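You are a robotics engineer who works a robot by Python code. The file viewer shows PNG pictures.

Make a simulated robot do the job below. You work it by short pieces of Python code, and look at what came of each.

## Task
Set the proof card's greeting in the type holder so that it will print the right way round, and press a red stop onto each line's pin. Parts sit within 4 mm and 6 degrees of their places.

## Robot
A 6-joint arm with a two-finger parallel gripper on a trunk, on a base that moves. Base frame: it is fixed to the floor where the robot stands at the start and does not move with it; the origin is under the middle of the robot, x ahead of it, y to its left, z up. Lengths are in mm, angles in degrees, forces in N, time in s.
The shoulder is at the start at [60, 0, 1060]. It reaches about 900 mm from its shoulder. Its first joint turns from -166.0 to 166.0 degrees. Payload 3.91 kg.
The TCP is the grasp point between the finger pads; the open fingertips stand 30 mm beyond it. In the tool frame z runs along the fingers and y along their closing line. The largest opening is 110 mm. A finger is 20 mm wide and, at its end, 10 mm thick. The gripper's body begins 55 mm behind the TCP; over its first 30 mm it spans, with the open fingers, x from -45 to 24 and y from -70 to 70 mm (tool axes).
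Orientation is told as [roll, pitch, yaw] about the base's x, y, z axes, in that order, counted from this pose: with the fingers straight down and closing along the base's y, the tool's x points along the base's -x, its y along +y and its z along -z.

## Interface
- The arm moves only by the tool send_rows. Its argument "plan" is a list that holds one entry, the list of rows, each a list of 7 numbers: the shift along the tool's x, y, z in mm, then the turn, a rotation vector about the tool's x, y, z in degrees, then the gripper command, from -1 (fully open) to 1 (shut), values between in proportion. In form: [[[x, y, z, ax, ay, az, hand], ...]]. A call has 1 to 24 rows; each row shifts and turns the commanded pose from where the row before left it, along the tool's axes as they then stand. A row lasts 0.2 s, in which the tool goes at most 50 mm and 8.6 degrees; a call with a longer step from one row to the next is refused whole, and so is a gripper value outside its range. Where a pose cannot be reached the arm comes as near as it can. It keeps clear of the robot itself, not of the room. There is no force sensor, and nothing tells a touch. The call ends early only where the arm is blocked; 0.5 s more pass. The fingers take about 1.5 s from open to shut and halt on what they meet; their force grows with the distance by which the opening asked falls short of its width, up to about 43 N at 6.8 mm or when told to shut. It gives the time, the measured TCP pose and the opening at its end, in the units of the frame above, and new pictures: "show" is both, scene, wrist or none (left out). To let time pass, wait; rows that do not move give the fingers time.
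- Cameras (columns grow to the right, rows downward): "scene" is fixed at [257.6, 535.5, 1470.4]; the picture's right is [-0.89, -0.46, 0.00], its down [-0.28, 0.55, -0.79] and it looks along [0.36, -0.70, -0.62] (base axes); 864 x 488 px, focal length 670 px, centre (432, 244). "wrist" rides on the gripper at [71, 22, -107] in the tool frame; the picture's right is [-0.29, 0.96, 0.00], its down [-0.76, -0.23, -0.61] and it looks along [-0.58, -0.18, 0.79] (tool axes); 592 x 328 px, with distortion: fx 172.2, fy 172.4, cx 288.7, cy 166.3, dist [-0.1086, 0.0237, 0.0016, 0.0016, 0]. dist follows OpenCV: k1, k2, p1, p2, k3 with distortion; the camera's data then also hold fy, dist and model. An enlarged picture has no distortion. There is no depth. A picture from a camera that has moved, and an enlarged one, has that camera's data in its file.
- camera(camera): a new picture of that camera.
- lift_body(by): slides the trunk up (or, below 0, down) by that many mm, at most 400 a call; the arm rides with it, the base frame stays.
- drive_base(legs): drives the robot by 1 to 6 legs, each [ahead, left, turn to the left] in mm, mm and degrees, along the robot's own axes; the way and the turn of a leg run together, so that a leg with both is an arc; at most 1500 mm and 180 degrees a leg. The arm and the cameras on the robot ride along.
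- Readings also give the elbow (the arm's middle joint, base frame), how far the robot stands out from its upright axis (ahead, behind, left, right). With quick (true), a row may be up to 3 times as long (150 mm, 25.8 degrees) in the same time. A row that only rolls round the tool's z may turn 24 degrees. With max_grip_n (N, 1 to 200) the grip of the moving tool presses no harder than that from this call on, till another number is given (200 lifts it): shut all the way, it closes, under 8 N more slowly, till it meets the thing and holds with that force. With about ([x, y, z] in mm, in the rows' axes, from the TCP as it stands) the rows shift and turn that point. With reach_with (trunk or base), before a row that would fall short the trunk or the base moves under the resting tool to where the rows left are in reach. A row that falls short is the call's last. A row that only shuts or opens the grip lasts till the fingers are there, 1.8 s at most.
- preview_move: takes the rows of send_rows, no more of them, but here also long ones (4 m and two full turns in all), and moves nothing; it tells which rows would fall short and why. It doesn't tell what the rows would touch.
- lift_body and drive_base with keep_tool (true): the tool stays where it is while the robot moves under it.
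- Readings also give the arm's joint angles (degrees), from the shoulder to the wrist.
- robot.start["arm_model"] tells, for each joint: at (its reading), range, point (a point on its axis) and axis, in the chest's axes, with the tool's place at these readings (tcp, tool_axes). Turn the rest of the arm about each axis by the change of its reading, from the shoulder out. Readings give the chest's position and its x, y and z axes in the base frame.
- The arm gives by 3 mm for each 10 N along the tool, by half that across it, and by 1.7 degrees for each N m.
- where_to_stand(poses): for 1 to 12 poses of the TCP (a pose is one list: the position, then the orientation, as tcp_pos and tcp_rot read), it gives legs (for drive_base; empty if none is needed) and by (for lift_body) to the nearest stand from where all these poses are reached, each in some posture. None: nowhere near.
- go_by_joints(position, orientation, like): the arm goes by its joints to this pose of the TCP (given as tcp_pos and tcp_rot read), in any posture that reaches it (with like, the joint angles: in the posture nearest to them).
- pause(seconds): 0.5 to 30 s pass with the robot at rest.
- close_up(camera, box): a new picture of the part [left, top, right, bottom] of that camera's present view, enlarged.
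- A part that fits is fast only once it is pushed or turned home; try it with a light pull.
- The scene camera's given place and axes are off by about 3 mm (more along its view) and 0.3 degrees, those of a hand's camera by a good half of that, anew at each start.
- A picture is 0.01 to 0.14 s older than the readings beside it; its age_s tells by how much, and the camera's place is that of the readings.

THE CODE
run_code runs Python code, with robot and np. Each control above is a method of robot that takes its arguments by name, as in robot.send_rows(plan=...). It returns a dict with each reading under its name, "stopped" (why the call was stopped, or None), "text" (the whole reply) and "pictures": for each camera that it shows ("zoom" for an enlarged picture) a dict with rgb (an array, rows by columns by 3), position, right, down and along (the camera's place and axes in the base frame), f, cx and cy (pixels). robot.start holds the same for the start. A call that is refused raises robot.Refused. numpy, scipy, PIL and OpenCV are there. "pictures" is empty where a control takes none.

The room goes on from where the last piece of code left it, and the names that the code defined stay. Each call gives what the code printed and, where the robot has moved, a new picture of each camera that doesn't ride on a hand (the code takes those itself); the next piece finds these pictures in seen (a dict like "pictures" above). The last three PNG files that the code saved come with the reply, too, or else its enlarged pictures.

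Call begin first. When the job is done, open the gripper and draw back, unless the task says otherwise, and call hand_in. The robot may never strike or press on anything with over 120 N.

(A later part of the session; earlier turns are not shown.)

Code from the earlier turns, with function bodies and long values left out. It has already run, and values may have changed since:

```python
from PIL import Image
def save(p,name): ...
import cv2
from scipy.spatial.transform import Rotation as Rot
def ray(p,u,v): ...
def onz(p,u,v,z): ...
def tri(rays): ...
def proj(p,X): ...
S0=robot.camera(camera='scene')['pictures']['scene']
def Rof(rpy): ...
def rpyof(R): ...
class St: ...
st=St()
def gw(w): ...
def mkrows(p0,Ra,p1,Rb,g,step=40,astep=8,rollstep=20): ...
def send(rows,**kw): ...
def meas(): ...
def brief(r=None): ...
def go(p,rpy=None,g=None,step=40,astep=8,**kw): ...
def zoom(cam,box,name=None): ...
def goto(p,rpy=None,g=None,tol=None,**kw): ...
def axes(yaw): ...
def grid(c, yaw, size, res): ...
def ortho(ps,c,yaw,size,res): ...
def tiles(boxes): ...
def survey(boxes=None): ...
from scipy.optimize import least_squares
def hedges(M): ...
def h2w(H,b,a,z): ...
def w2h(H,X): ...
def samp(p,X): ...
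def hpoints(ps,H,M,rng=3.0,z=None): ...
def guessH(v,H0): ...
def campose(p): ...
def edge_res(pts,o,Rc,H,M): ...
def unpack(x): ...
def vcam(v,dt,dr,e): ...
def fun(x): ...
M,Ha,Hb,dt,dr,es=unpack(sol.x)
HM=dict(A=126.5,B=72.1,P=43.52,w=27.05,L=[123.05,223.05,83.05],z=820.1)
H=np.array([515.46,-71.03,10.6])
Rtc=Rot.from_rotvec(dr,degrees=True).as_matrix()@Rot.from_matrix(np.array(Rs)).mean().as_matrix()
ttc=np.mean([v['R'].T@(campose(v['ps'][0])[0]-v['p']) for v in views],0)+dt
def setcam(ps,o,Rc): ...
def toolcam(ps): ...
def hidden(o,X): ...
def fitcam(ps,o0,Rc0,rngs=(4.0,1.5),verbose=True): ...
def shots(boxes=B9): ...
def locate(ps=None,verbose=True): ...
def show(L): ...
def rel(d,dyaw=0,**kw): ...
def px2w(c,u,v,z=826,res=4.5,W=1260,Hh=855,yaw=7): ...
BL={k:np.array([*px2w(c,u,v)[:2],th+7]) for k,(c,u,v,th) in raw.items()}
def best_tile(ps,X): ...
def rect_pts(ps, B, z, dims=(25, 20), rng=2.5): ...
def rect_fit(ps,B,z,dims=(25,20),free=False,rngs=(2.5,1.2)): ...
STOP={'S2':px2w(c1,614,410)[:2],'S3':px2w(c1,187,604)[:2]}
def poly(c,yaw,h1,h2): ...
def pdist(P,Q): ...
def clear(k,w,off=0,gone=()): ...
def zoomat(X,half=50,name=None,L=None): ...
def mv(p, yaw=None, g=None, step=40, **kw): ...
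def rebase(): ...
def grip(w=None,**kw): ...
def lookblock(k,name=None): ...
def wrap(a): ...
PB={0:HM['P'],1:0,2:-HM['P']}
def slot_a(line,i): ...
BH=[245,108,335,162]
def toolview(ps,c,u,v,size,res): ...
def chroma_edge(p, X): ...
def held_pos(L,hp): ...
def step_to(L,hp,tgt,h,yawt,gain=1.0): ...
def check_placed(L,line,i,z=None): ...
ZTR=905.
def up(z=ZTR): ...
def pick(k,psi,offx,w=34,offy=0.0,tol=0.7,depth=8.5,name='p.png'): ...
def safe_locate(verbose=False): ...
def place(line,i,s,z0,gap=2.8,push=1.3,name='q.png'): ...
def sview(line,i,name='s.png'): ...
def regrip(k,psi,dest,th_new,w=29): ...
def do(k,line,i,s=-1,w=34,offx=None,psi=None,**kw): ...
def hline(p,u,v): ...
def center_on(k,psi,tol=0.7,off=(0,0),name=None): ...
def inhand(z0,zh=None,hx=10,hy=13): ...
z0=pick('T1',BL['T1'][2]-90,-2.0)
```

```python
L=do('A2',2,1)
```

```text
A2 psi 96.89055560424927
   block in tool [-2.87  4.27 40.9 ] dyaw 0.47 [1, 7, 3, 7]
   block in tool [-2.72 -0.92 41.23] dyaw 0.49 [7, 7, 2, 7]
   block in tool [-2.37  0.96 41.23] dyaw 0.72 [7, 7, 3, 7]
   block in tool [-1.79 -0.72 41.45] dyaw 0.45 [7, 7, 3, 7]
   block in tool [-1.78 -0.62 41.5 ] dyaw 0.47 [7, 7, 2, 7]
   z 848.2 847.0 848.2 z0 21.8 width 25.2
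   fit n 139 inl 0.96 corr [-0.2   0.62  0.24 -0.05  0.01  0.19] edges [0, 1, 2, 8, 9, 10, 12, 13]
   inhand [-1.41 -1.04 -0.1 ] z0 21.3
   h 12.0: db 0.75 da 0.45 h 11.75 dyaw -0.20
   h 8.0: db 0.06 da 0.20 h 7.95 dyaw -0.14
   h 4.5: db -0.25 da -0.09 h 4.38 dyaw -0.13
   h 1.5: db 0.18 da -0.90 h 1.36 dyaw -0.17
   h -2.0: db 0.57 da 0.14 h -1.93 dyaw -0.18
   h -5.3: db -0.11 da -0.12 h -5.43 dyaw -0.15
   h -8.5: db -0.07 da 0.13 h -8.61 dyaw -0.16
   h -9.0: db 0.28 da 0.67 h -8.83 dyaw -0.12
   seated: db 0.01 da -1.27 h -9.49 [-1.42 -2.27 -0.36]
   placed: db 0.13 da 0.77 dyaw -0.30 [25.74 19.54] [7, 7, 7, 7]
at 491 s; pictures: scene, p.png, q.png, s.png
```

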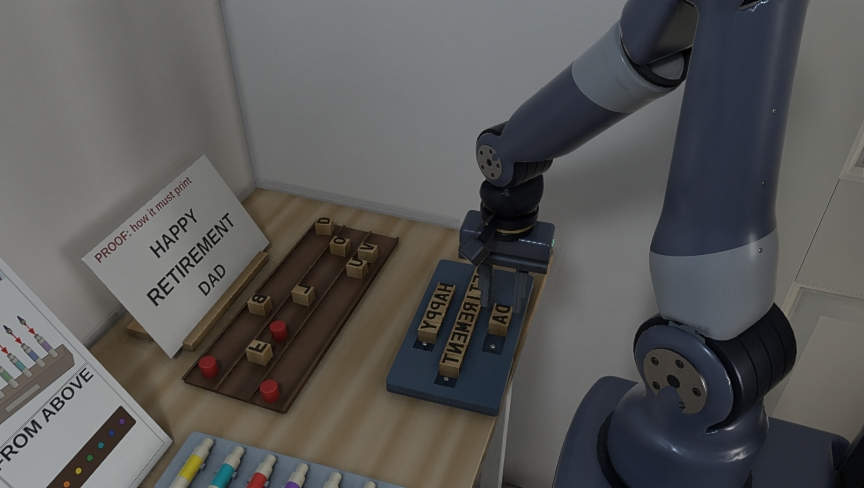

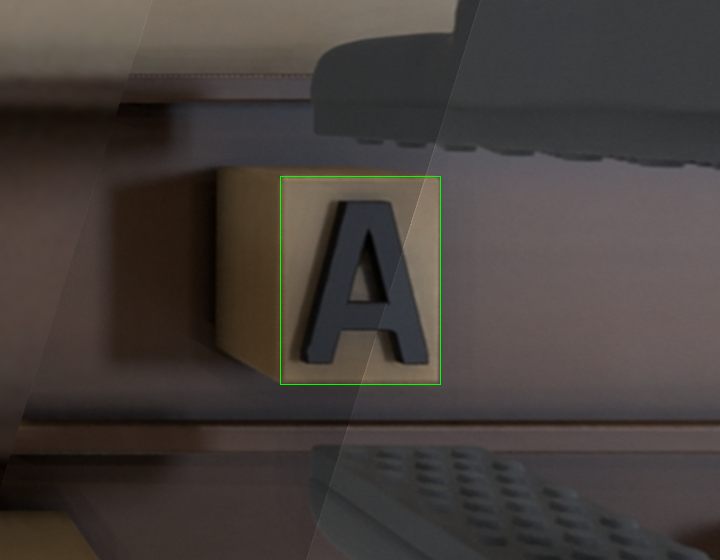

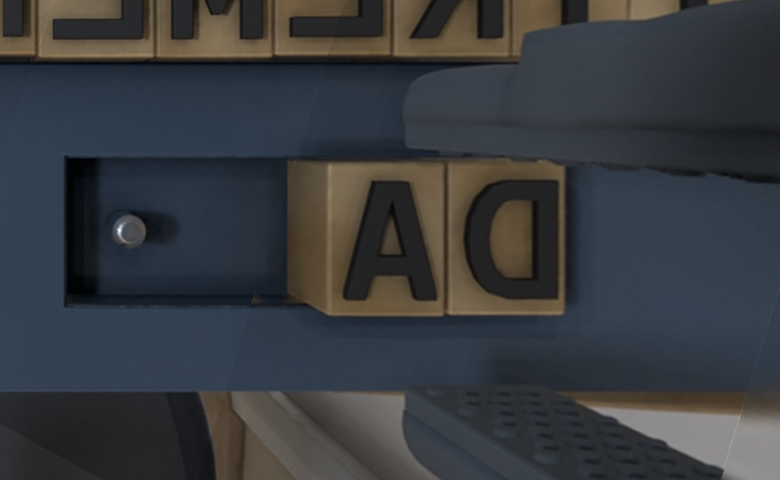

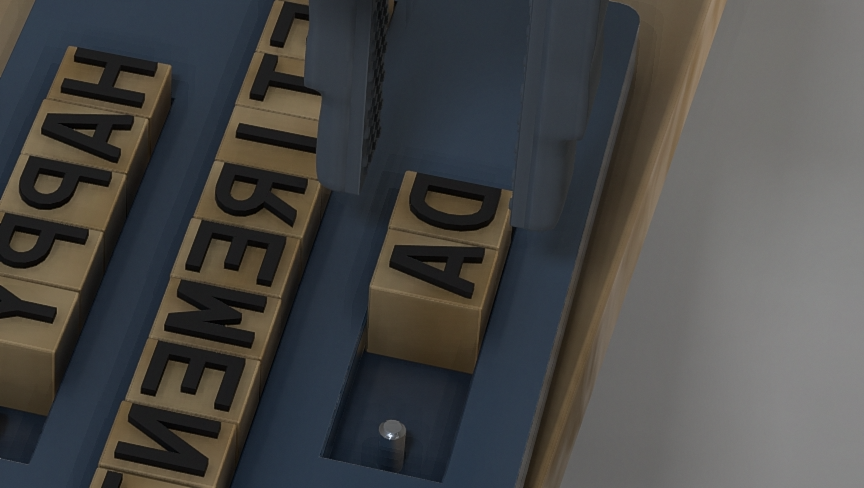

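```python
regrip('D2',BL['D2'][2]-270,(697.5,12.0),187.0,w=34)
print(BL['D2'],clear('D2',34,2))
```

```text
block in tool [-1.77  0.77 41.57] dyaw 0.02 [7, 0, 6, 7]
   block in tool [-0.03 -0.43 41.38] dyaw 0.12 [7, 1, 6, 7]
   z 847.4 848.2 847.0 z0 21.5 width 25.4
   over [ 1.8  2.5 -0.6]
t 503.3 pos [699.1, 13.8, 848.7] rot [0.1, 0.2, -83.2] w 25.4 q [8.7, 44.1, 0.0, 84.0, 0.3, 51.7, 81.2]
   now [699.52  12.86 186.84] [7, 1, 7, 7]
[699.52  12.86 186.84] [(20.5, 'L'), (22.1, 'S2')]
at 505 s; pictures: scene, p.png, q.png, s.png
```

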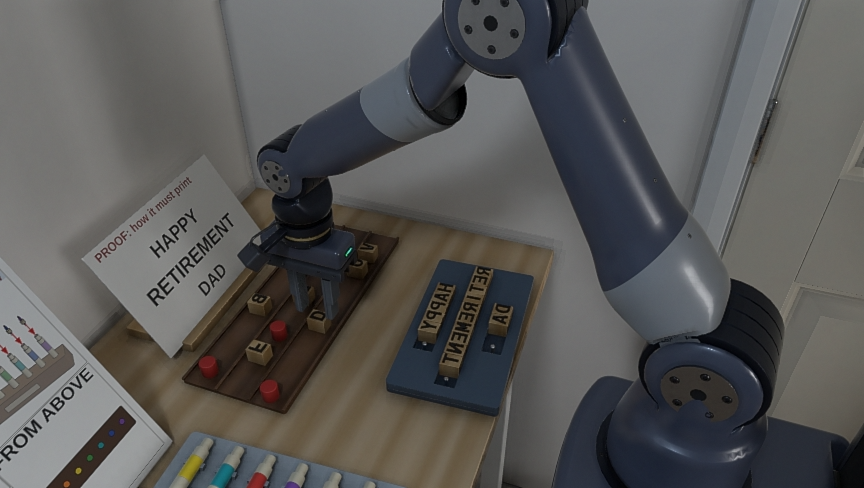

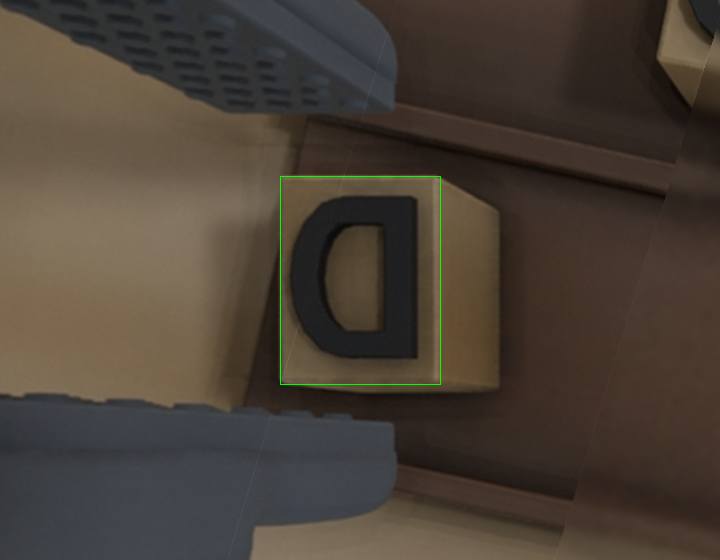

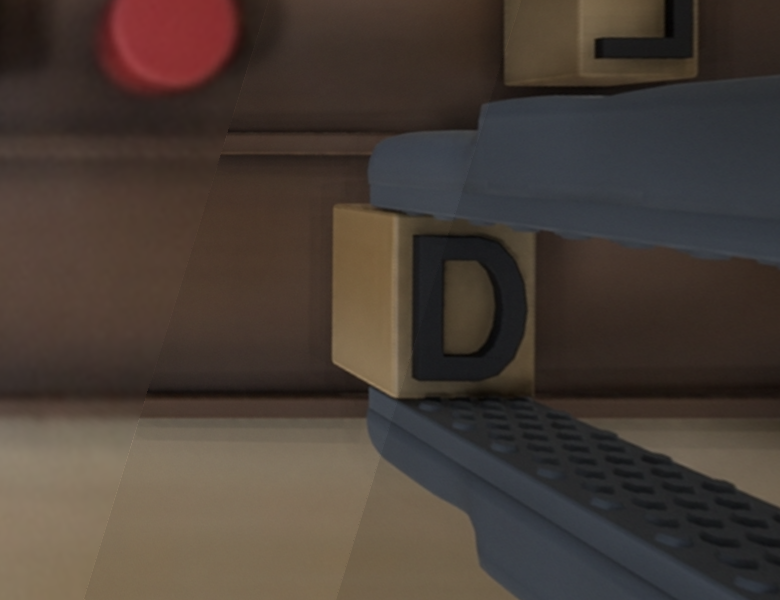

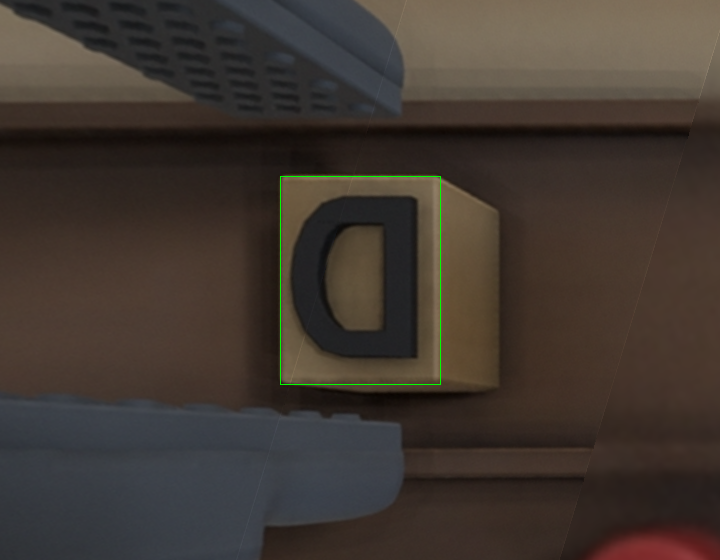

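```python
z0=pick('D2',BL['D2'][2]-90,-2.0); BL.pop('D2'); L=place(2,2,-1,z0,gap=3.0,push=2.4); sview(2,2)
```

```text
block in tool [-2.52  3.04 40.67] dyaw 0.88 [3, 7, 6, 7]
   block in tool [-1.32  0.2  41.26] dyaw 1.17 [6, 7, 5, 7]
   z 847.4 848.6 847.6 z0 21.9 width 25.0
   fit n 132 inl 1.00 corr [ 0.87  1.18  0.14 -0.02  0.01  0.17] edges [0, 1, 2, 5, 8, 9, 10, 12, 13, 14]
   inhand [-1.05 -0.72 -0.14] z0 21.3
   h 12.0: db 0.87 da 0.35 h 12.48 dyaw -0.18
   h 8.0: db 0.04 da 0.23 h 9.13 dyaw -0.19
   h 4.5: db -0.26 da 0.14 h 4.25 dyaw -0.16
   h 1.5: db 0.24 da 0.39 h 1.14 dyaw -0.19
   h -2.0: db 0.85 da -0.48 h -2.31 dyaw -0.19
   h -5.3: db -0.44 da -0.63 h -5.21 dyaw -0.16
   h -8.5: db -0.05 da -0.55 h -8.07 dyaw -0.17
   h -9.0: db 0.12 da 0.77 h -9.54 dyaw -0.16
   seated: db 0.20 da -1.51 h -10.83 [-1.07   nan -0.9 ]
   placed: db 0.65 da 0.24 dyaw 0.39 [26.15 19.39] [6, 7, 7, 7]
at 529 s; pictures: scene, p.png, q.png, s.png
```

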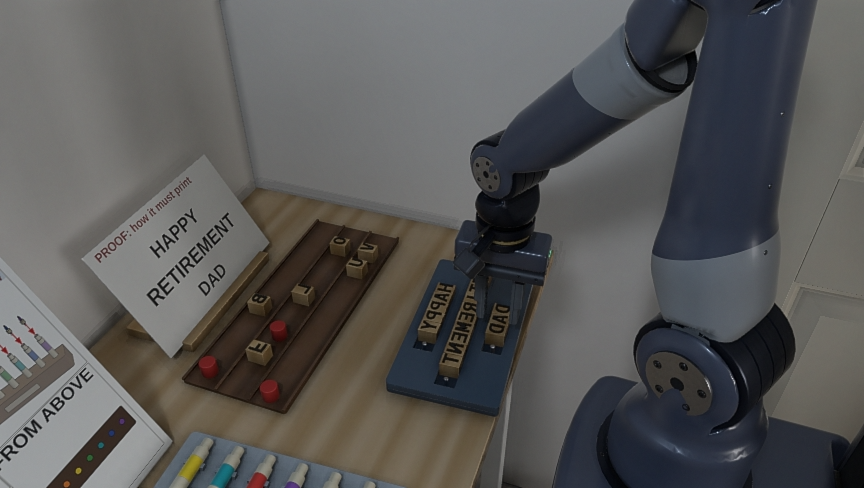

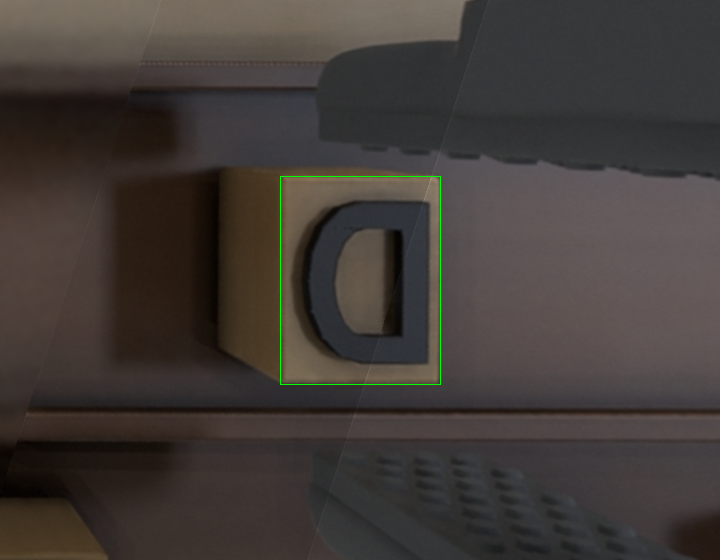

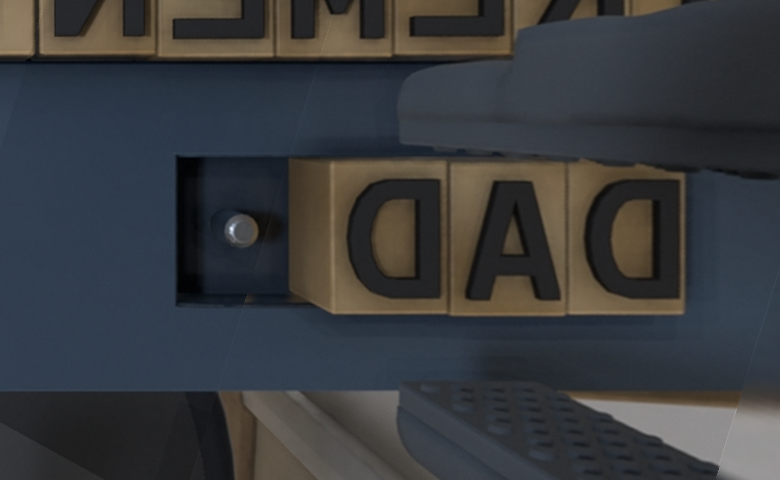

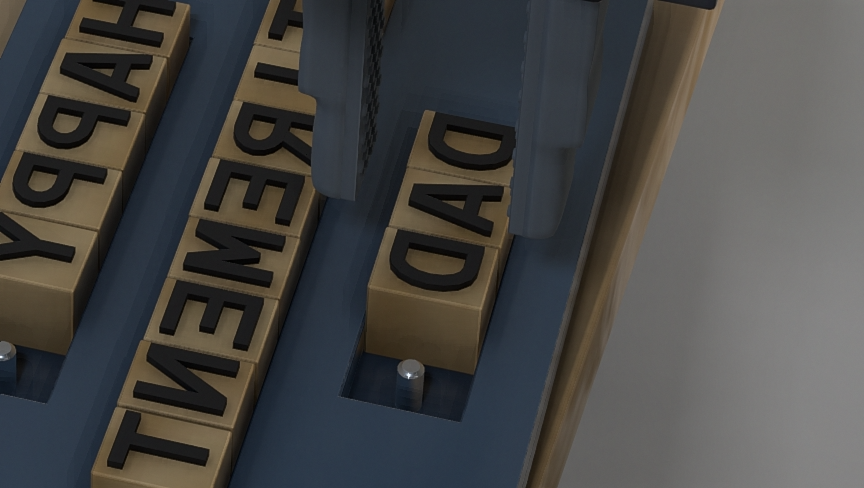

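```python
def wshots(boxes):
    ps=shots(boxes); o,Rc=campose(ps[0]); pt,Rt=meas()
    Rc2=Rot.from_rotvec(Rt@dr,degrees=True).as_matrix()@Rc; Rt=Rc2@Rtc.T
    o=o.copy(); o[2]=0.5*(o[2]+pt[2]-ttc[2]); pt=o-Rt@ttc
    return setcam(ps,o,Rc2),pt,Rt
def red_contour(p):
    im=cv2.GaussianBlur(p['rgb'].astype(np.float32),(0,0),0.8); r=(im[...,0]-im[...,1])/(im[...,0]+im[...,1]+8)
    m=(r>0.26).astype(np.uint8); m=cv2.morphologyEx(m,cv2.MORPH_OPEN,np.ones((3,3),np.uint8))
    cs,_=cv2.findContours(m,cv2.RETR_EXTERNAL,cv2.CHAIN_APPROX_NONE); return cs
def cyl_sil(p,c,r,z1,z2,axis=None):
    a=np.linspace(0,2*np.pi,120,endpoint=False); C=np.c_[np.cos(a),np.sin(a),0*a]*r
    X=np.vstack([C+[c[0],c[1],z1],C+[c[0],c[1],z2]]); return cv2.convexHull(proj(p,X).astype(np.float32))
def sdist(hull,P): return np.array([-cv2.pointPolygonTest(hull,(float(u),float(v)),True) for u,v in P])
def near_contour(p,X):
    uv=proj(p,X); cs=[c for c in red_contour(p) if len(c)>100]
    c=max(cs,key=lambda c:cv2.pointPolygonTest(c,(float(uv[0]),float(uv[1])),True))[:,0].astype(float)
    h,w=p['rgb'].shape[:2]; return c[(c[:,0]>1)&(c[:,0]<w-2)&(c[:,1]>1)&(c[:,1]<h-2)][::4]
up(); sv=[]
S=STOP['S2']
for psi in (-83,7):
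    mv([S[0],S[1],ZTR],psi,g=gw(50)); mv([S[0],S[1],868],step=20)
    ps,pt,Rt=wshots([[245,95,335,150]]); p=ps[1]; P=near_contour(p,[S[0],S[1],820]); sv.append((p,P)); up()
    def f(x): return np.r_[sdist(cyl_sil(p,x[:2],x[2],804,x[3]),P)+0.5]
    s=least_squares(f,[S[0],S[1],10.5,826],loss='soft_l1',x_scale=1,diff_step=None,jac=lambda x:np.array([(f(x+0.05*e)-f(x-0.05*e))/0.1 for e in np.eye(4)]).T); print(s.x,np.abs(f(s.x)).mean())
    im=p['rgb'].copy(); cv2.polylines(im,[cyl_sil(p,s.x[:2],s.x[2],804,s.x[3]).astype(np.int32)],True,(0,255,0),1); Image.fromarray(im).save('a.png' if psi<0 else 'b.png')
```

```text
[738.49  50.95  10.88 822.42] 0.8513565193370238
[740.3   53.55  10.92 822.54] 0.4159930849166741
at 538 s; pictures: scene, a.png, b.png
```

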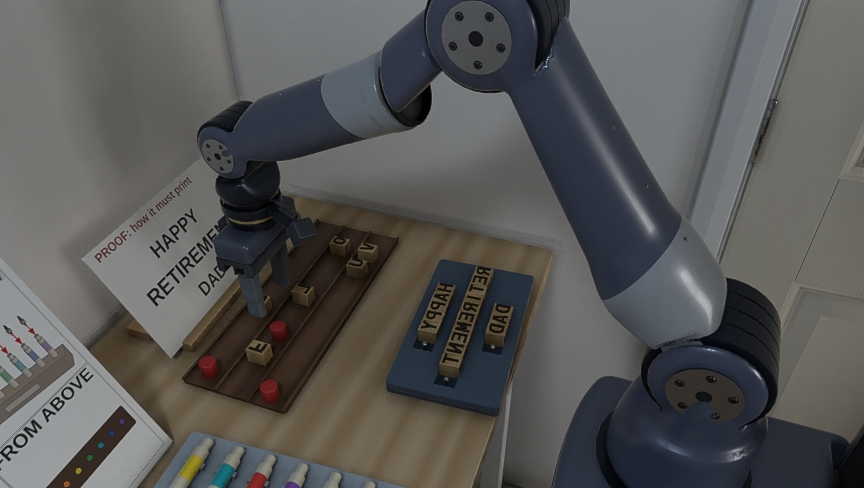

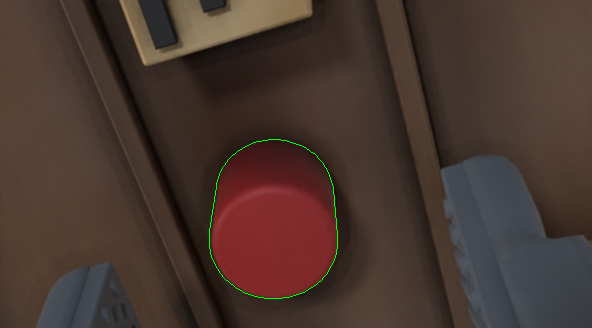

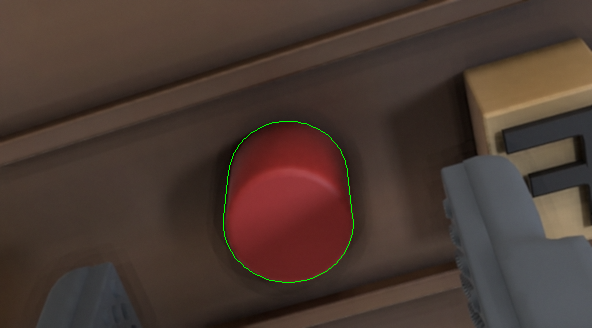

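```python
RS=10.9; ZS=824.
def numjac(f,h=0.05): return lambda x:np.array([(f(x+h*e)-f(x-h*e))/(2*h) for e in np.eye(len(x))]).T
def lookstop(S,name=None):
    ps,pt,Rt=wshots([[240,100,340,156]]); p=ps[1]; P=near_contour(p,[S[0],S[1],818])
    def f(x): return sdist(cyl_sil(p,x,RS,804,822.5),P)+0.5
    s=least_squares(f,np.array(S,float),loss='soft_l1',jac=numjac(f)); s=least_squares(f,s.x,loss='cauchy',jac=numjac(f))
    if name:
        im=p['rgb'].copy(); cv2.polylines(im,[cyl_sil(p,s.x,RS,804,822.5).astype(np.int32)],True,(0,255,0),1); Image.fromarray(im).save(name)
    return s.x,float((np.abs(f(s.x))<2).mean()),pt,Rt
def pickstop(k,psi,off=(-1.5,0),depth=7.5):
    up(); S=STOP[k]; P=np.r_[S,0]-Rof([0,0,psi])@np.array([*off,0])
    mv([P[0],P[1],ZTR],psi,g=gw(36)); mv([P[0],P[1],864],step=20)
    for it in range(6):
        S2,q,pt,Rt=lookstop(S,'p.png'); e=Rt.T@(np.r_[S2,ZS]-pt); ex=e[:2]-off; print('   stop in tool',e,'q %.2f'%q)
        if q<0.6: raise RuntimeError('bad stop fit')
        if np.abs(ex).max()<0.7: break
        d=Rt@np.r_[ex,0]; d[2]=0; mv(st.p+d)
    mv(st.p+[0,0,-(e[2]-(30-depth))+0.3],step=10); z1=meas()[0][2]
    grip(None,max_grip_n=15); z3=meas()[0][2]; grip(None,max_grip_n=40); print('   z',z1,z3,'width',st.last['gripper_width'])
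    mv(st.p+[0,0,20],step=10); up(); print('   width',st.last['gripper_width'])
    if not 17<st.last['gripper_width']<23: raise RuntimeError('grip')
    return 0.5*(z1+z3)-804
def stop_inhand(name=None,zb=None):
    zh=zoom('wrist',BH); p=toolcam([zh])[0]; P=near_contour(p,[-1.5,0,30])
    def f(x): return np.r_[sdist(cyl_sil(p,x[:2],RS,x[2]-18.5,x[2]),P)+0.5,0 if zb is None else 30*(x[2]-zb)]
    x0=np.array([-1.5,0,42.]); s=least_squares(f,x0,loss='soft_l1',jac=numjac(f))
    g=lambda x:np.sign(f(x))*np.sqrt(np.log1p(f(x)**2))
    s=least_squares(f,s.x,loss='cauchy',jac=numjac(f))
    if name:
        im=p['rgb'].copy(); cv2.polylines(im,[cyl_sil(p,s.x[:2],RS,s.x[2]-18.5,s.x[2]).astype(np.int32)],True,(0,255,0),1); Image.fromarray(im).save(name)
    return s.x,float((np.abs(f(s.x))<1.5).mean())
STOP['S2']=np.array([739.,52.5])
zb=pickstop('S2',-83); print(zb)
mv(h2w(H,43.5,90,ZTR),H[2]-90); mv(h2w(H,43.5,90,HM['z']+zb+8),step=15); L=safe_locate(True); show(L)
print(stop_inhand('a.png')); sview(0,7)
```

```text
stop in tool [-1.58 -3.48 41.57] q 0.92
   stop in tool [-1.62  0.2  42.17] q 0.90
   z 846.0 846.3 width 19.8
   width 19.8
42.14999999999998
   fit n 86 inl 0.99 corr [-1.38 -0.76  0.77 -0.03  0.05  0.16] edges [4, 5, 6, 12, 13, 14]
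   tool b 45.89 a 89.70 z 871.51 rpy [  0.02  -0.02 -79.76]
(array([-3.21, -0.81, 42.28]), 0.648)
at 550 s; pictures: scene, p.png, a.png, s.png
```

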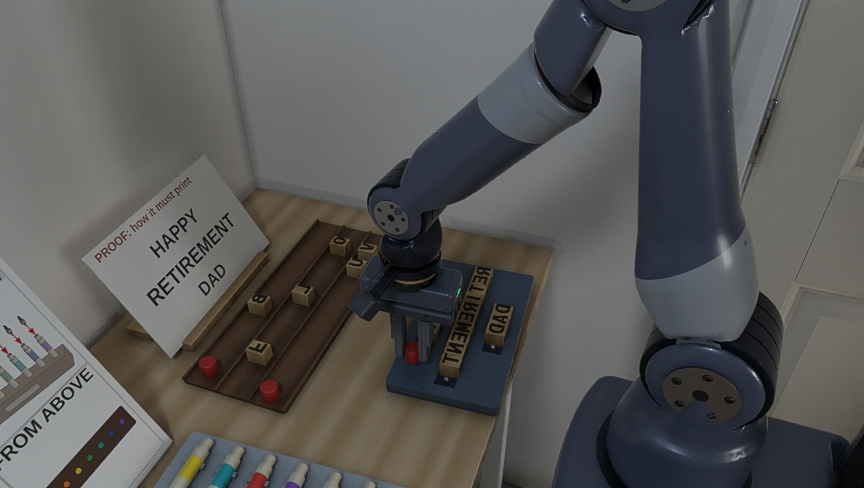

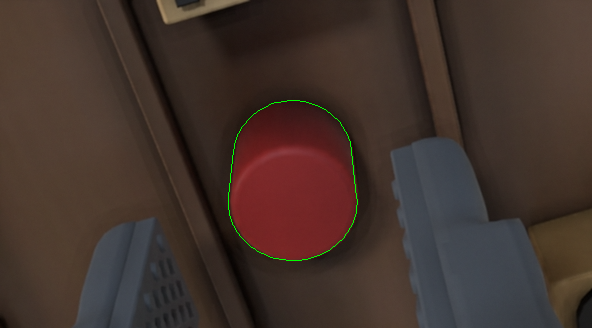

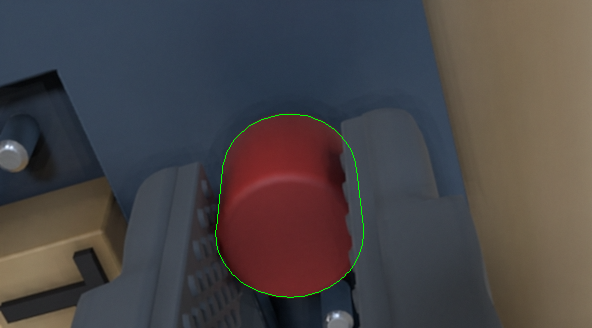

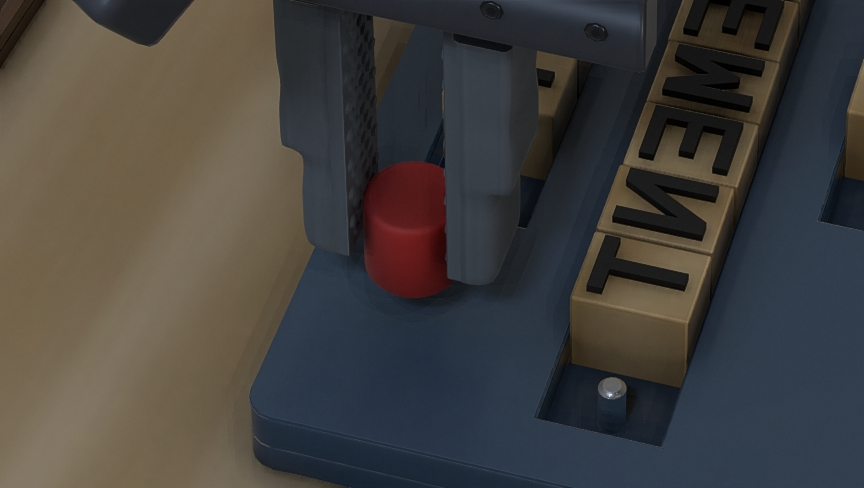

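```python
def stop_inhand(name=None,zb=None,ln=18.5,free_r=False):
    zh=zoom('wrist',BH); p=toolcam([zh])[0]; P=near_contour(p,[-1.5,0,30])
    fing=cv2.convexHull(proj(p,np.array([[x,y,z] for x in (-11,10.5) for y in (9.0,22) for z in (-10,31)])).astype(np.float32))
    P=P[sdist(fing,P)>3]
    def f(x): return np.r_[sdist(cyl_sil(p,x[:2],x[3],x[2]-x[4],x[2]),P)+0.5,0 if zb is None else 30*(x[2]-zb),(x[3]-RS)*(1 if free_r else 100),(x[4]-ln)*1]
    x0=np.array([-1.5,0,42.,RS,ln]); s=least_squares(f,x0,loss='soft_l1',jac=numjac(f)); x=s.x
    if name:
        im=p['rgb'].copy(); cv2.polylines(im,[cyl_sil(p,x[:2],x[3],x[2]-x[4],x[2]).astype(np.int32)],True,(0,255,0),1); Image.fromarray(im).save(name)
    return x,float((np.abs(f(s.x))<1.5).mean())
print(stop_inhand('a.png'))
zc0=st.p[2]-L['p'][2]
for zt in (866,864,862.5,861,859.5,858.5):
    mv([st.p[0],st.p[1],zt+zc0]); L=safe_locate(); print(zt,'vision z %.2f'%L['p'][2],'zb %.2f'%(L['p'][2]-HM['z']),'read',meas()[0][2],stop_inhand()[0])
    if L['p'][2]>zt+2.0: break
sview(0,7)
mv(st.p+[0,0,10]); L=safe_locate(); show(L)
```

```text
(array([-4.24, -1.16, 44.84, 10.9 , 19.56]), 0.9310344827586207)
866 vision z 866.13 zb 46.03 read 865.3 [-3.91 -1.02 44.01 10.9  19.16]
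864 vision z 864.53 zb 44.43 read 864.3 [-3.76 -0.99 43.6  10.9  18.96]
862.5 vision z 862.41 zb 42.31 read 860.8 [-3.97 -1.07 44.09 10.9  19.12]
861 vision z 861.25 zb 41.15 read 860.6 [-4.2  -1.19 44.64 10.9  19.29]
859.5 vision z 859.77 zb 39.67 read 859.0 [-3.8  -1.02 43.66 10.9  18.93]
858.5 vision z 858.44 zb 38.34 read 857.6 [-3.72 -1.02 43.5  10.9  18.9 ]
   tool b 45.20 a 91.23 z 869.96 rpy [  0.14   0.   -79.76]
at 553 s; pictures: scene, a.png, s.png
```

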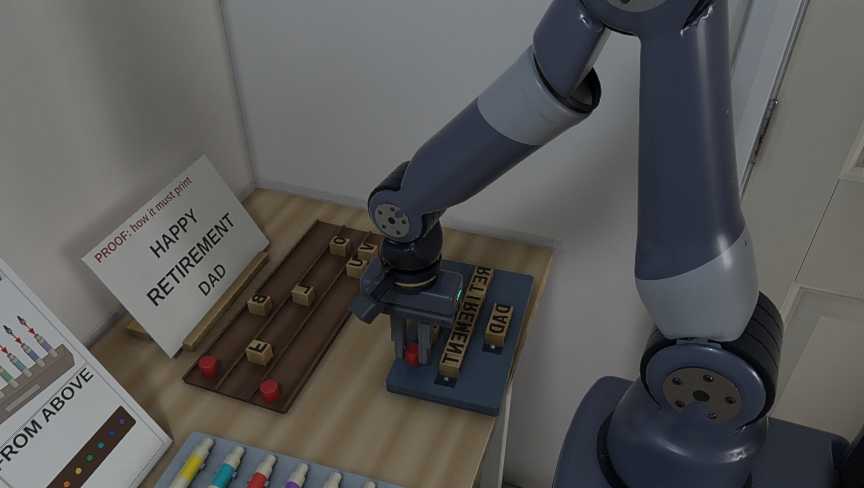

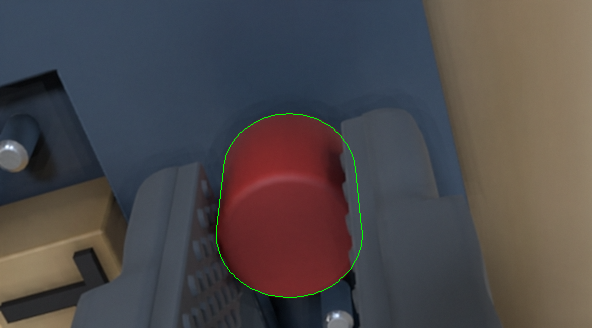

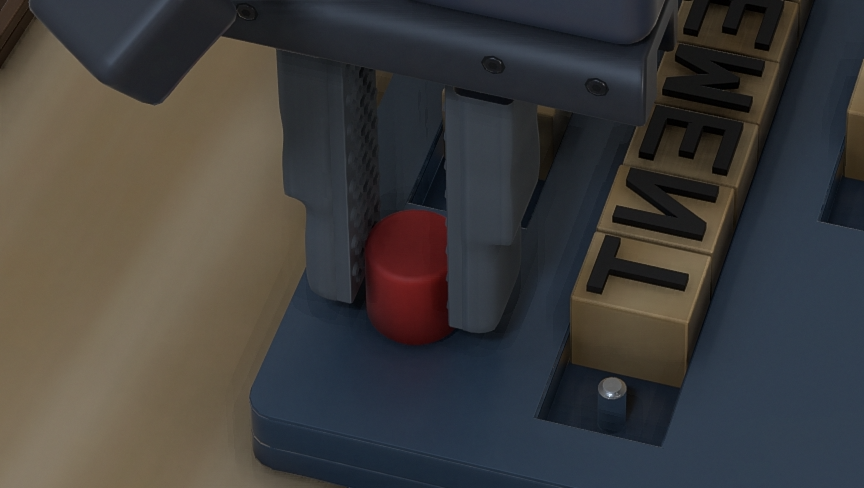

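```python
def scene_cal():
    boxes=[[380,250,524,331],[420,250,564,331],[380,300,524,381],[380,345,524,426],[420,320,564,401]]
    ps=[zoom('scene',b) for b in boxes]; o0,Rc0=campose(ps[0])
    e=np.zeros(6); c0=h2w(H,0,0,820)
    def cam(e):
        Rr=Rot.from_rotvec(e[3:],degrees=True).as_matrix(); return c0+Rr@(o0-c0)+e[:3],Rr@Rc0
    e[:2]=[2.5,-3.0]
    for rng in (5,2.5,1.5):
        o,Rc=cam(e); pts=hpoints(setcam(ps,o,Rc),H,HM,rng)
        d=np.c_[pts[:,1:],np.ones(len(pts))]@Rc.T; X=o+d*((HM['z']-o[2])/d[:,2])[:,None]; pts=pts[~hidden(o,X)]
        def f(e,c):
            r=edge_res(pts,*cam(e),H,HM)/0.5
            return np.r_[np.sign(r)*np.sqrt(np.log1p((r/c)**2))*c,e[:3]/6,e[3:]/0.4]
        e=least_squares(f,e,args=(2.0,)).x; e=least_squares(f,e,args=(0.5,)).x
    r=edge_res(pts,*cam(e),H,HM); print('scene cal',e,len(pts),(np.abs(r)<0.4).mean(),[k for k in range(16) if ((pts[:,0]==k)&(np.abs(r)<0.4)).sum()>2])
    return cam(e)
SC=scene_cal()
def szoom(X,name=None):
    uv=proj(S0,X); z=zoom('scene',[uv[0]-72,uv[1]-45,uv[0]+72,uv[1]+36],name); return setcam([z],*SC)[0]
zc0=st.p[2]-L['p'][2]
for zt in (860,858,856.5,855,854):
    mv([st.p[0],st.p[1],zt+zc0]); L=safe_locate(); print(zt,'vision z %.2f'%L['p'][2],'zb %.2f'%(L['p'][2]-HM['z']),'read',meas()[0][2],stop_inhand()[0][:3],L['info']['sd'][:3])
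    if L['p'][2]>zt+1.8: break
Lt=L; zt_s=szoom(h2w(H,43.5,88,825),'s.png'); zt_w=zoom('wrist',BH)
mv(st.p+[0,0,12]); L=safe_locate(); show(L)
```

```text
scene cal [ 3.59 -8.72 -4.1  -0.17 -0.16 -0.06] 295 0.9864406779661017 [4, 5, 6, 8, 9, 10, 12, 13, 14, 15]
860 vision z 858.91 zb 38.81 read 857.9 [-3.63 -0.97 43.24] [0.35 0.29 0.31]
858 vision z 858.17 zb 38.07 read 857.5 [-3.93 -1.1  43.97] [0.34 0.29 0.31]
856.5 vision z 858.03 zb 37.93 read 857.4 [-3.91 -1.08 43.93] [0.34 0.29 0.31]
855 vision z 858.03 zb 37.93 read 857.4 [-3.57 -0.95 43.14] [0.34 0.29 0.31]
   tool b 45.04 a 91.20 z 865.85 rpy [  0.07   0.01 -79.75]
at 556 s; pictures: scene, s.png
```

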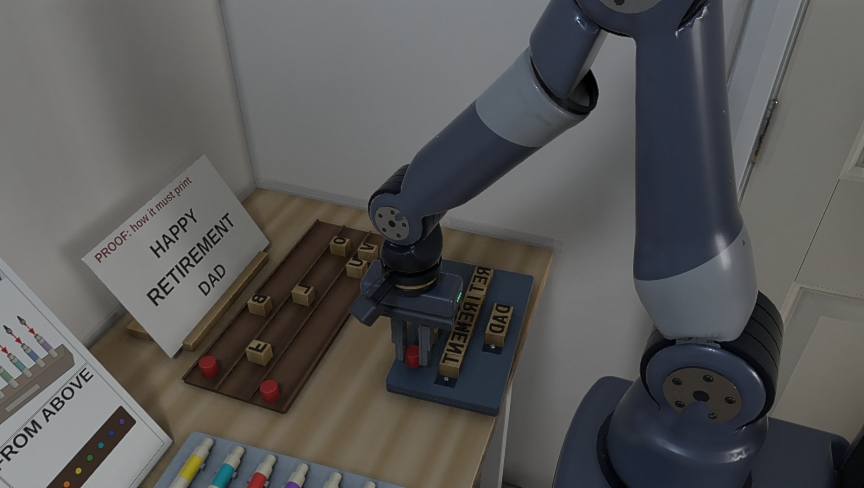

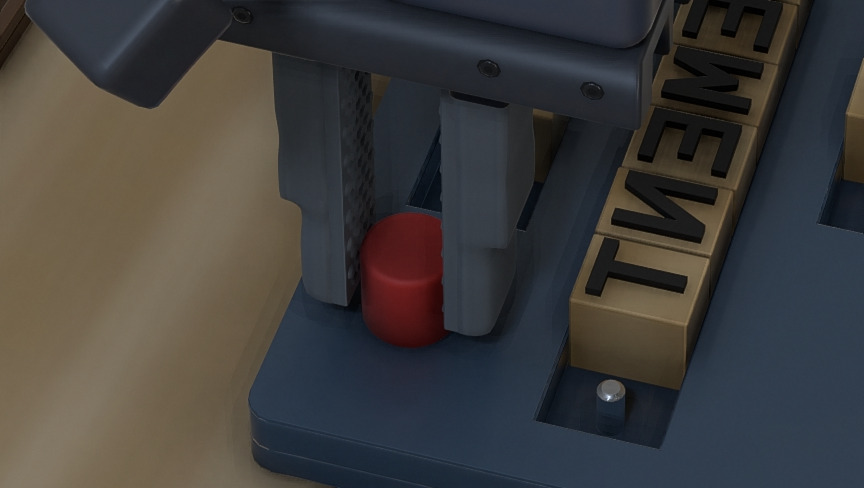

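```python
pw=setcam([zt_w],*campose(Lt['ps'][0]))[0]; X0=Lt['p']+Lt['R']@np.array([-1.5,0,30])
Pw=near_contour(pw,X0); fing=cv2.convexHull(proj(pw,Lt['p']+np.array([[x,y,z] for x in (-11,10.5) for y in (9.0,22) for z in (-10,31)])@Lt['R'].T).astype(np.float32)); Pw=Pw[sdist(fing,Pw)>3]
Ps=near_contour(zt_s,X0); Ps=Ps[Ps[:,0]<436]
def f(x): return np.r_[sdist(cyl_sil(pw,x[:2],x[2],x[3],x[4]),Pw)+0.5,sdist(cyl_sil(zt_s,x[:2],x[2],x[3],x[4]),Ps)+0.5]
s=least_squares(f,[X0[0],X0[1],10.5,820.5,839],loss='soft_l1',jac=numjac(f)); print('joint',s.x,np.abs(f(s.x)).mean(),'in tool',Lt['R'].T@(np.r_[s.x[:2],820.1]-Lt['p']))
for p,P,nm in ((pw,Pw,'wrist'),(zt_s,Ps,'scene')):
    def f(x): return sdist(cyl_sil(p,x[:2],x[2],820.6,x[3]),P)+0.5
    s1=least_squares(f,[X0[0],X0[1],10.5,839],loss='soft_l1',jac=numjac(f)); print(nm,s1.x,np.abs(f(s1.x)).mean(),'in tool',Lt['R'].T@(np.r_[s1.x[:2],820.1]-Lt['p']))
im=zt_s['rgb'].copy(); cv2.polylines(im,[cyl_sil(zt_s,s.x[:2],*s.x[2:]).astype(np.int32)],True,(0,255,0),1)
for y in (10.5,-10.5):
    for zz in (30,):
        q=proj(zt_s,Lt['p']+np.array([[9.7,y,-10],[9.7,y,zz],[-10,y,zz]])@Lt['R'].T); cv2.polylines(im,[q.astype(np.int32)],False,(255,255,0),1)
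Image.fromarray(im[150:400,250:600]).resize((1050,750),Image.LANCZOS).save('a.png')
for k in ('S1','S3'):
    z=szoom([*STOP[k],815]); P=near_contour(z,[*STOP[k],815])
    for zb_ in (804,808):
        def f(x): return sdist(cyl_sil(z,x[:2],x[2],zb_+0.5,x[3]),P)+0.5
        s1=least_squares(f,[*STOP[k],10.5,824],loss='soft_l1',jac=numjac(f)); print(k,zb_,s1.x,np.abs(f(s1.x)).mean())
```

```text
joint [544.19  27.    10.22 821.45 840.16] 0.6373986233292062 in tool [-0.02  0.03 37.93]
wrist [544.2   26.33  10.47 838.73] 0.5555654404652792 in tool [-0.68 -0.08 37.93]
scene [544.47  26.3   10.32 839.41] 0.6056798172164501 in tool [-0.76  0.19 37.93]
S1 804 [778.56 142.51  10.56 824.11] 0.769113355033453
S1 808 [775.41 144.85  10.5  827.99] 0.7691157853317031
S3 804 [684.55 138.67  10.63 823.62] 0.7270831255499343
S3 808 [681.97 141.04  10.57 827.5 ] 0.7270875614426545
at 556 s; pictures: a.png
```

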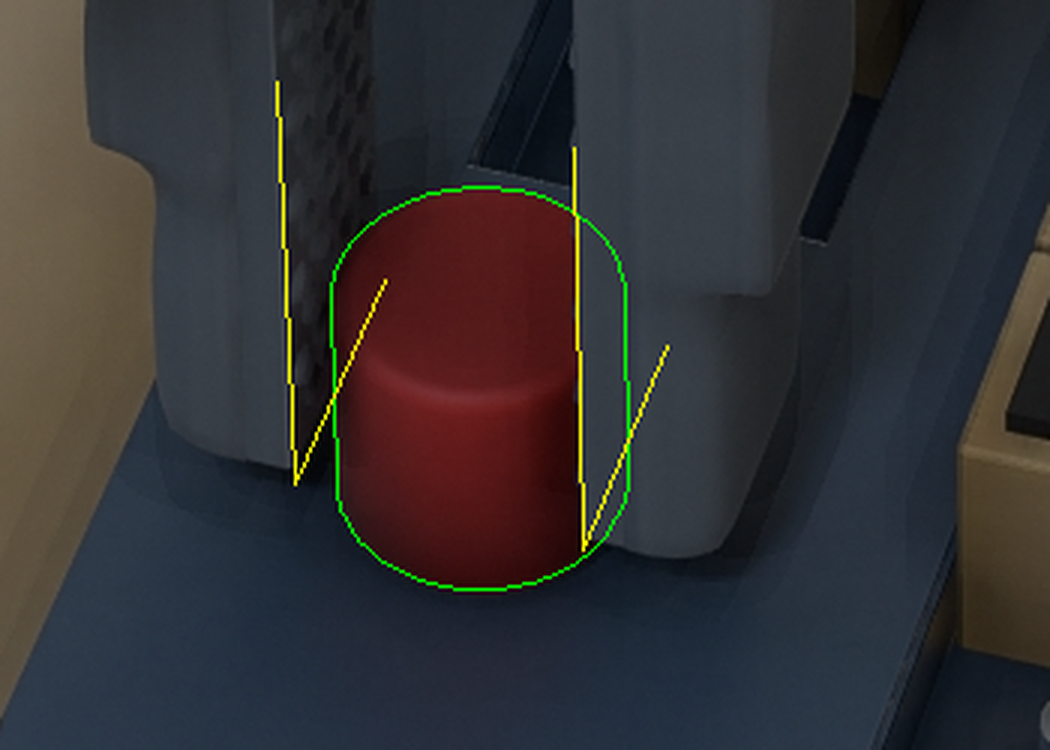

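```python
RS=10.47
def touch(z_from,z_to,L):
    zc0=st.p[2]-L['p'][2]; zs=[]
    for zt in np.arange(z_from,z_to,-1.3):
        mv([st.p[0],st.p[1],zt+zc0]); L=safe_locate(); print('   cmd %.1f vision %.2f'%(zt,L['p'][2])); zs.append(L['p'][2])
        if L['p'][2]>zt+1.8: return L,zc0
    raise RuntimeError('no touch')
zc0=st.p[2]-L['p'][2]
mv([st.p[0],st.p[1],861+zc0]); mv([st.p[0],st.p[1],857.3+zc0]); L=safe_locate(); show(L)
grip(30); mv(st.p+[0,0,5.3]+axes(H[2])[1]*0.8); L=safe_locate(); show(L)
if abs(L['p'][2]-862.7)>0.7: mv(st.p+[0,0,862.7-L['p'][2]]); L=safe_locate(); show(L)
grip(None,max_grip_n=15); grip(None,max_grip_n=40); L=safe_locate(); show(L); print(st.last['gripper_width'])
mv(st.p+[0,0,6]); L=safe_locate(); show(L)
L,_=touch(864.5,857,L); ZB=L['p'][2]-HM['z']; print('ZB',ZB)
mv(st.p+[0,0,12]); L=safe_locate(); show(L)
print(stop_inhand('a.png',zb=ZB-0.5,ln=18.1), stop_inhand(None,ln=18.1)); szoom(h2w(H,43.5,88,830),'s.png');
```

```text
tool b 45.14 a 90.37 z 858.21 rpy [ -0.01  -0.16 -79.78]
   tool b 45.68 a 92.12 z 862.28 rpy [ -0.    -0.1  -79.73]
   tool b 45.73 a 92.22 z 862.43 rpy [ -0.2   -0.22 -79.76]
19.5
   tool b 45.75 a 91.46 z 867.87 rpy [ -0.05  -0.17 -79.72]
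   cmd 864.5 vision 864.53
   cmd 863.2 vision 863.61
   cmd 861.9 vision 862.54
   cmd 860.6 vision 862.50
ZB 42.39560005089402
   tool b 46.14 a 92.02 z 872.61 rpy [ -0.07  -0.27 -79.72]
(array([-2.77,  0.04, 41.9 , 10.47, 18.47]), 0.9259259259259259) (array([-2.38,  0.22, 40.96, 10.47, 18.15]), 0.9390243902439024)
at 563 s; pictures: scene, a.png, s.png
```

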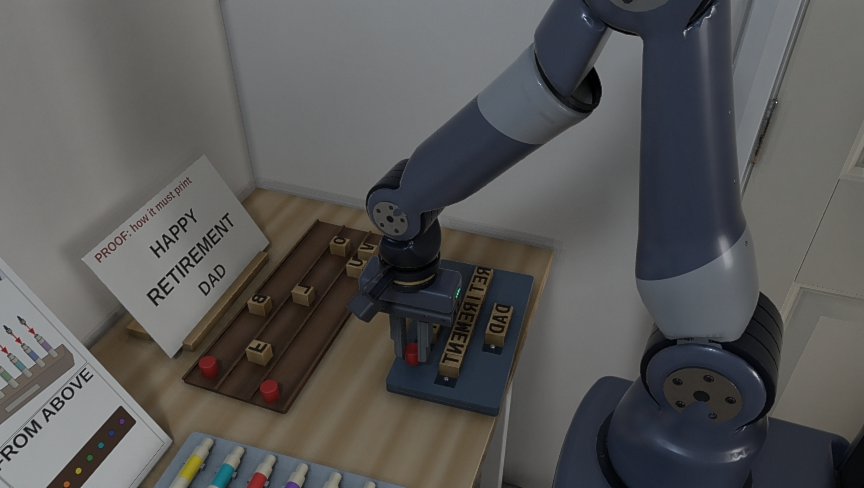

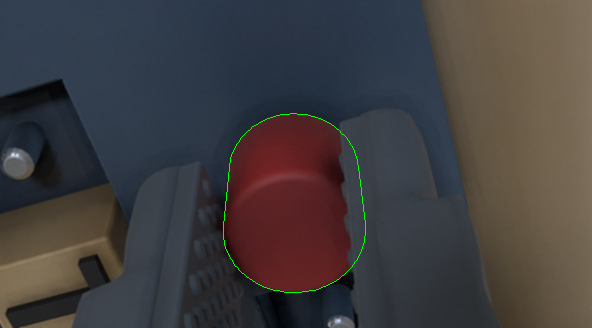

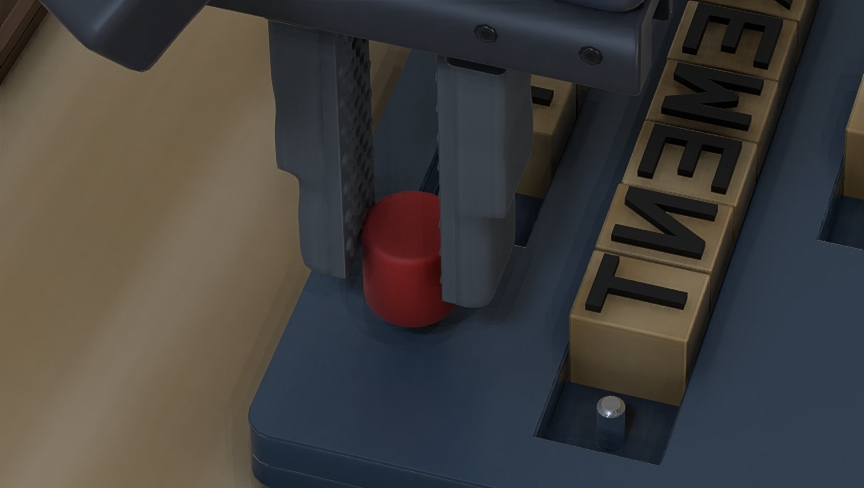

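```python
PIN={i:np.array([PB[i],HM['L'][i]/2-11.5]) for i in range(3)}
def spos(L,hp):
    X=L['p']+L['R']@np.array(hp); b,a=w2h(H,X); return np.array([b,a,X[2]-HM['z']])
def sstep(L,hp,tg,h,gain=1.0,v=True):
    c=spos(L,hp); n,t=axes(H[2]); mv(st.p+gain*((tg[0]-c[0])*n+(tg[1]-c[1])*t)+[0,0,h-c[2]],step=10)
    L=safe_locate(); c=spos(L,hp)
    if v: print('   h %.1f: db %.2f da %.2f h %.2f'%(h,c[0]-tg[0],c[1]-tg[1],c[2]),L['info']['n'])
    return L,c
hp=[-2.77,0.04,ZB]
L,c=sstep(L,hp,(43.5,90),24)
L,c=sstep(L,hp,(20,72),24)
o,Rc=campose(L['ps'][0]); ims=[]
for i in range(3):
    z1=zoomat(h2w(H,*PIN[i],818),40); im=ortho(setcam([z1],o,Rc),h2w(H,*PIN[i],821),H[2],(20,20),20).copy()
    cv2.circle(im,(200,200),34,(0,255,0),1); ims.append(im)
Image.fromarray(np.hstack(ims)).save('a.png')
L,c=sstep(L,hp,PIN[0]+[0,1.0],22)
for h in (16,11,7,4): L,c=sstep(L,hp,PIN[0]+[0,0.6 if h>8 else 0],h)
print(stop_inhand('b.png',zb=ZB-0.5,ln=18.3)); szoom(h2w(H,*PIN[0],828),'s.png');
```

```text
h 24.0: db 0.54 da 0.37 h 24.59 97
   h 24.0: db -1.91 da 0.75 h 24.09 143
   h 22.0: db 1.46 da -0.75 h 21.98 140
   h 16.0: db 0.08 da -0.25 h 16.01 137
   h 11.0: db -0.35 da -0.23 h 11.10 127
   h 7.0: db -0.01 da -0.27 h 6.59 125
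   h 4.0: db -0.20 da 0.26 h 4.57 122
(array([-2.86,  0.07, 41.9 , 10.47, 18.28]), 0.8536585365853658)
at 569 s; pictures: scene, a.png, b.png, s.png
```

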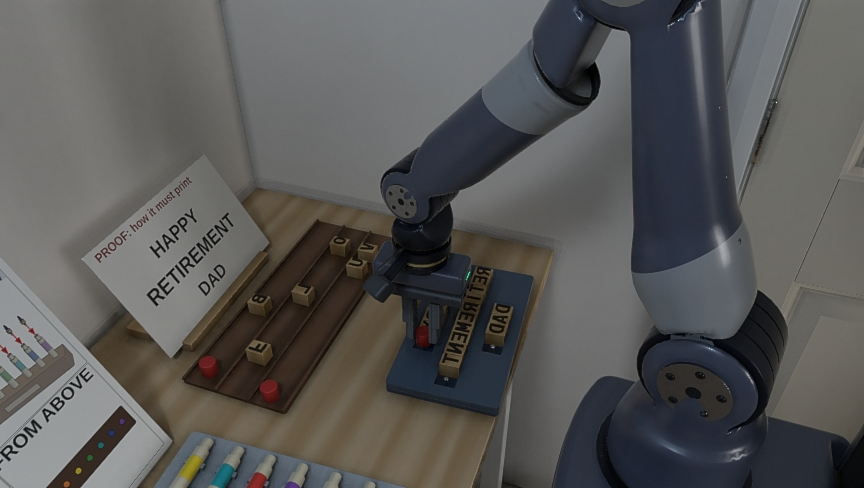

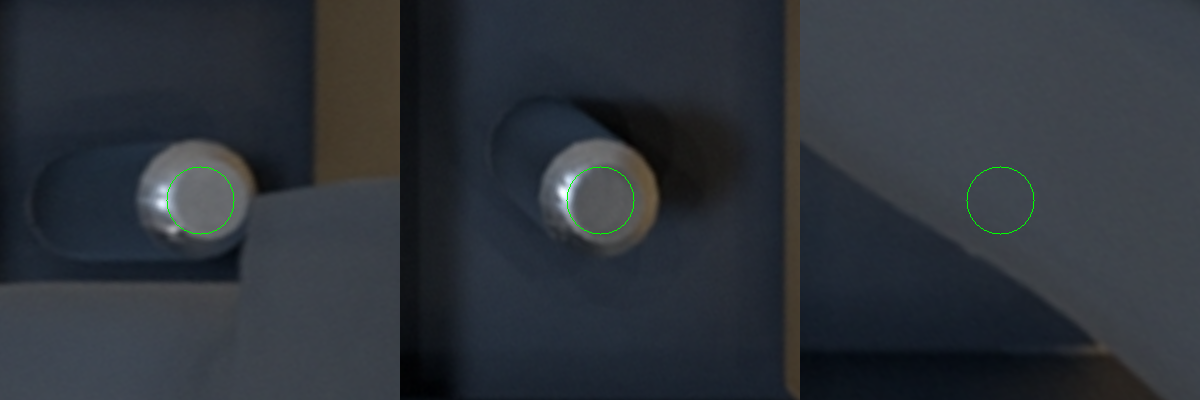

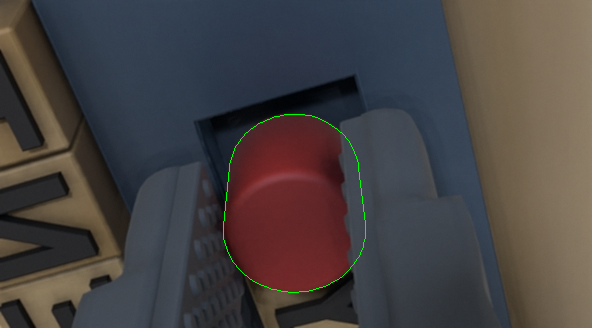

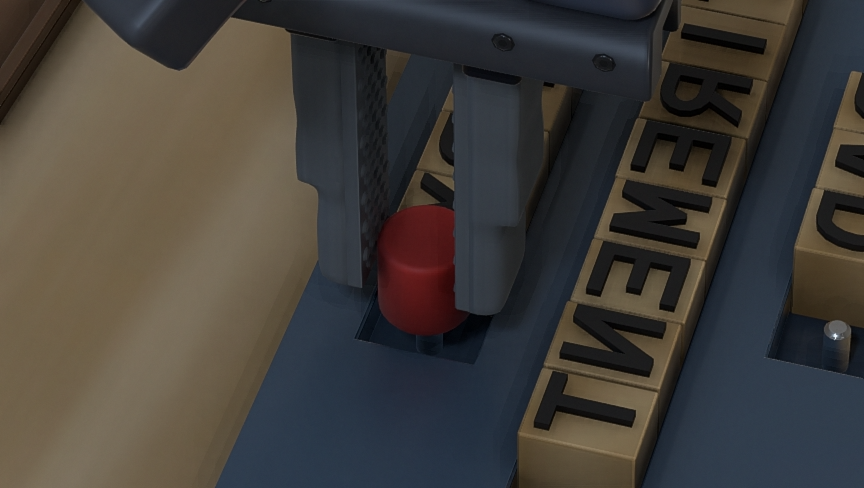

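```python
hp=[-2.82,0.05,ZB]
L,c=sstep(L,hp,PIN[0],1.8,gain=0.7)
zref=st.p[2]-c[2]   # commanded z for h=0 without load
for hc in (-1,-3,-5,-7,-9,-11):
    n,t=axes(H[2]); d=0.4*((PIN[0][0]-c[0])*n+(PIN[0][1]-c[1])*t)
    mv([st.p[0]+d[0],st.p[1]+d[1],zref+hc]); L=safe_locate(); c=spos(L,hp); ih=stop_inhand(zb=ZB-0.5,ln=18.3)[0]
    print('cmd h',hc,'db %.2f da %.2f h %.2f lag %.1f'%(c[0]-PIN[0][0],c[1]-PIN[0][1],c[2],c[2]-hc),ih[[0,1,4]])
    if c[2]-hc>3: break
print(stop_inhand('b.png',zb=ZB-0.5,ln=18.3)); szoom(h2w(H,*PIN[0],828),'s.png');
```

```text
h 1.8: db 0.23 da 0.32 h 2.38 121
cmd h -1 db -0.21 da -0.07 h -0.54 lag 0.5 [-2.78  0.12 18.42]
cmd h -3 db -0.19 da -0.09 h -3.13 lag -0.1 [-2.9   0.02 18.2 ]
cmd h -5 db -0.20 da -0.11 h -4.05 lag 0.9 [-3.27 -0.12 17.65]
cmd h -7 db -0.19 da -0.10 h -5.05 lag 1.9 [-3.68 -0.26 17.01]
cmd h -9 db -0.18 da -0.12 h -6.08 lag 2.9 [-3.93 -0.37 16.74]
cmd h -11 db -0.20 da -0.17 h -8.72 lag 2.3 [-5.   -0.8  15.03]
(array([-5.06, -0.83, 41.89, 10.47, 14.98]), 0.65)
at 572 s; pictures: scene, b.png, s.png
```

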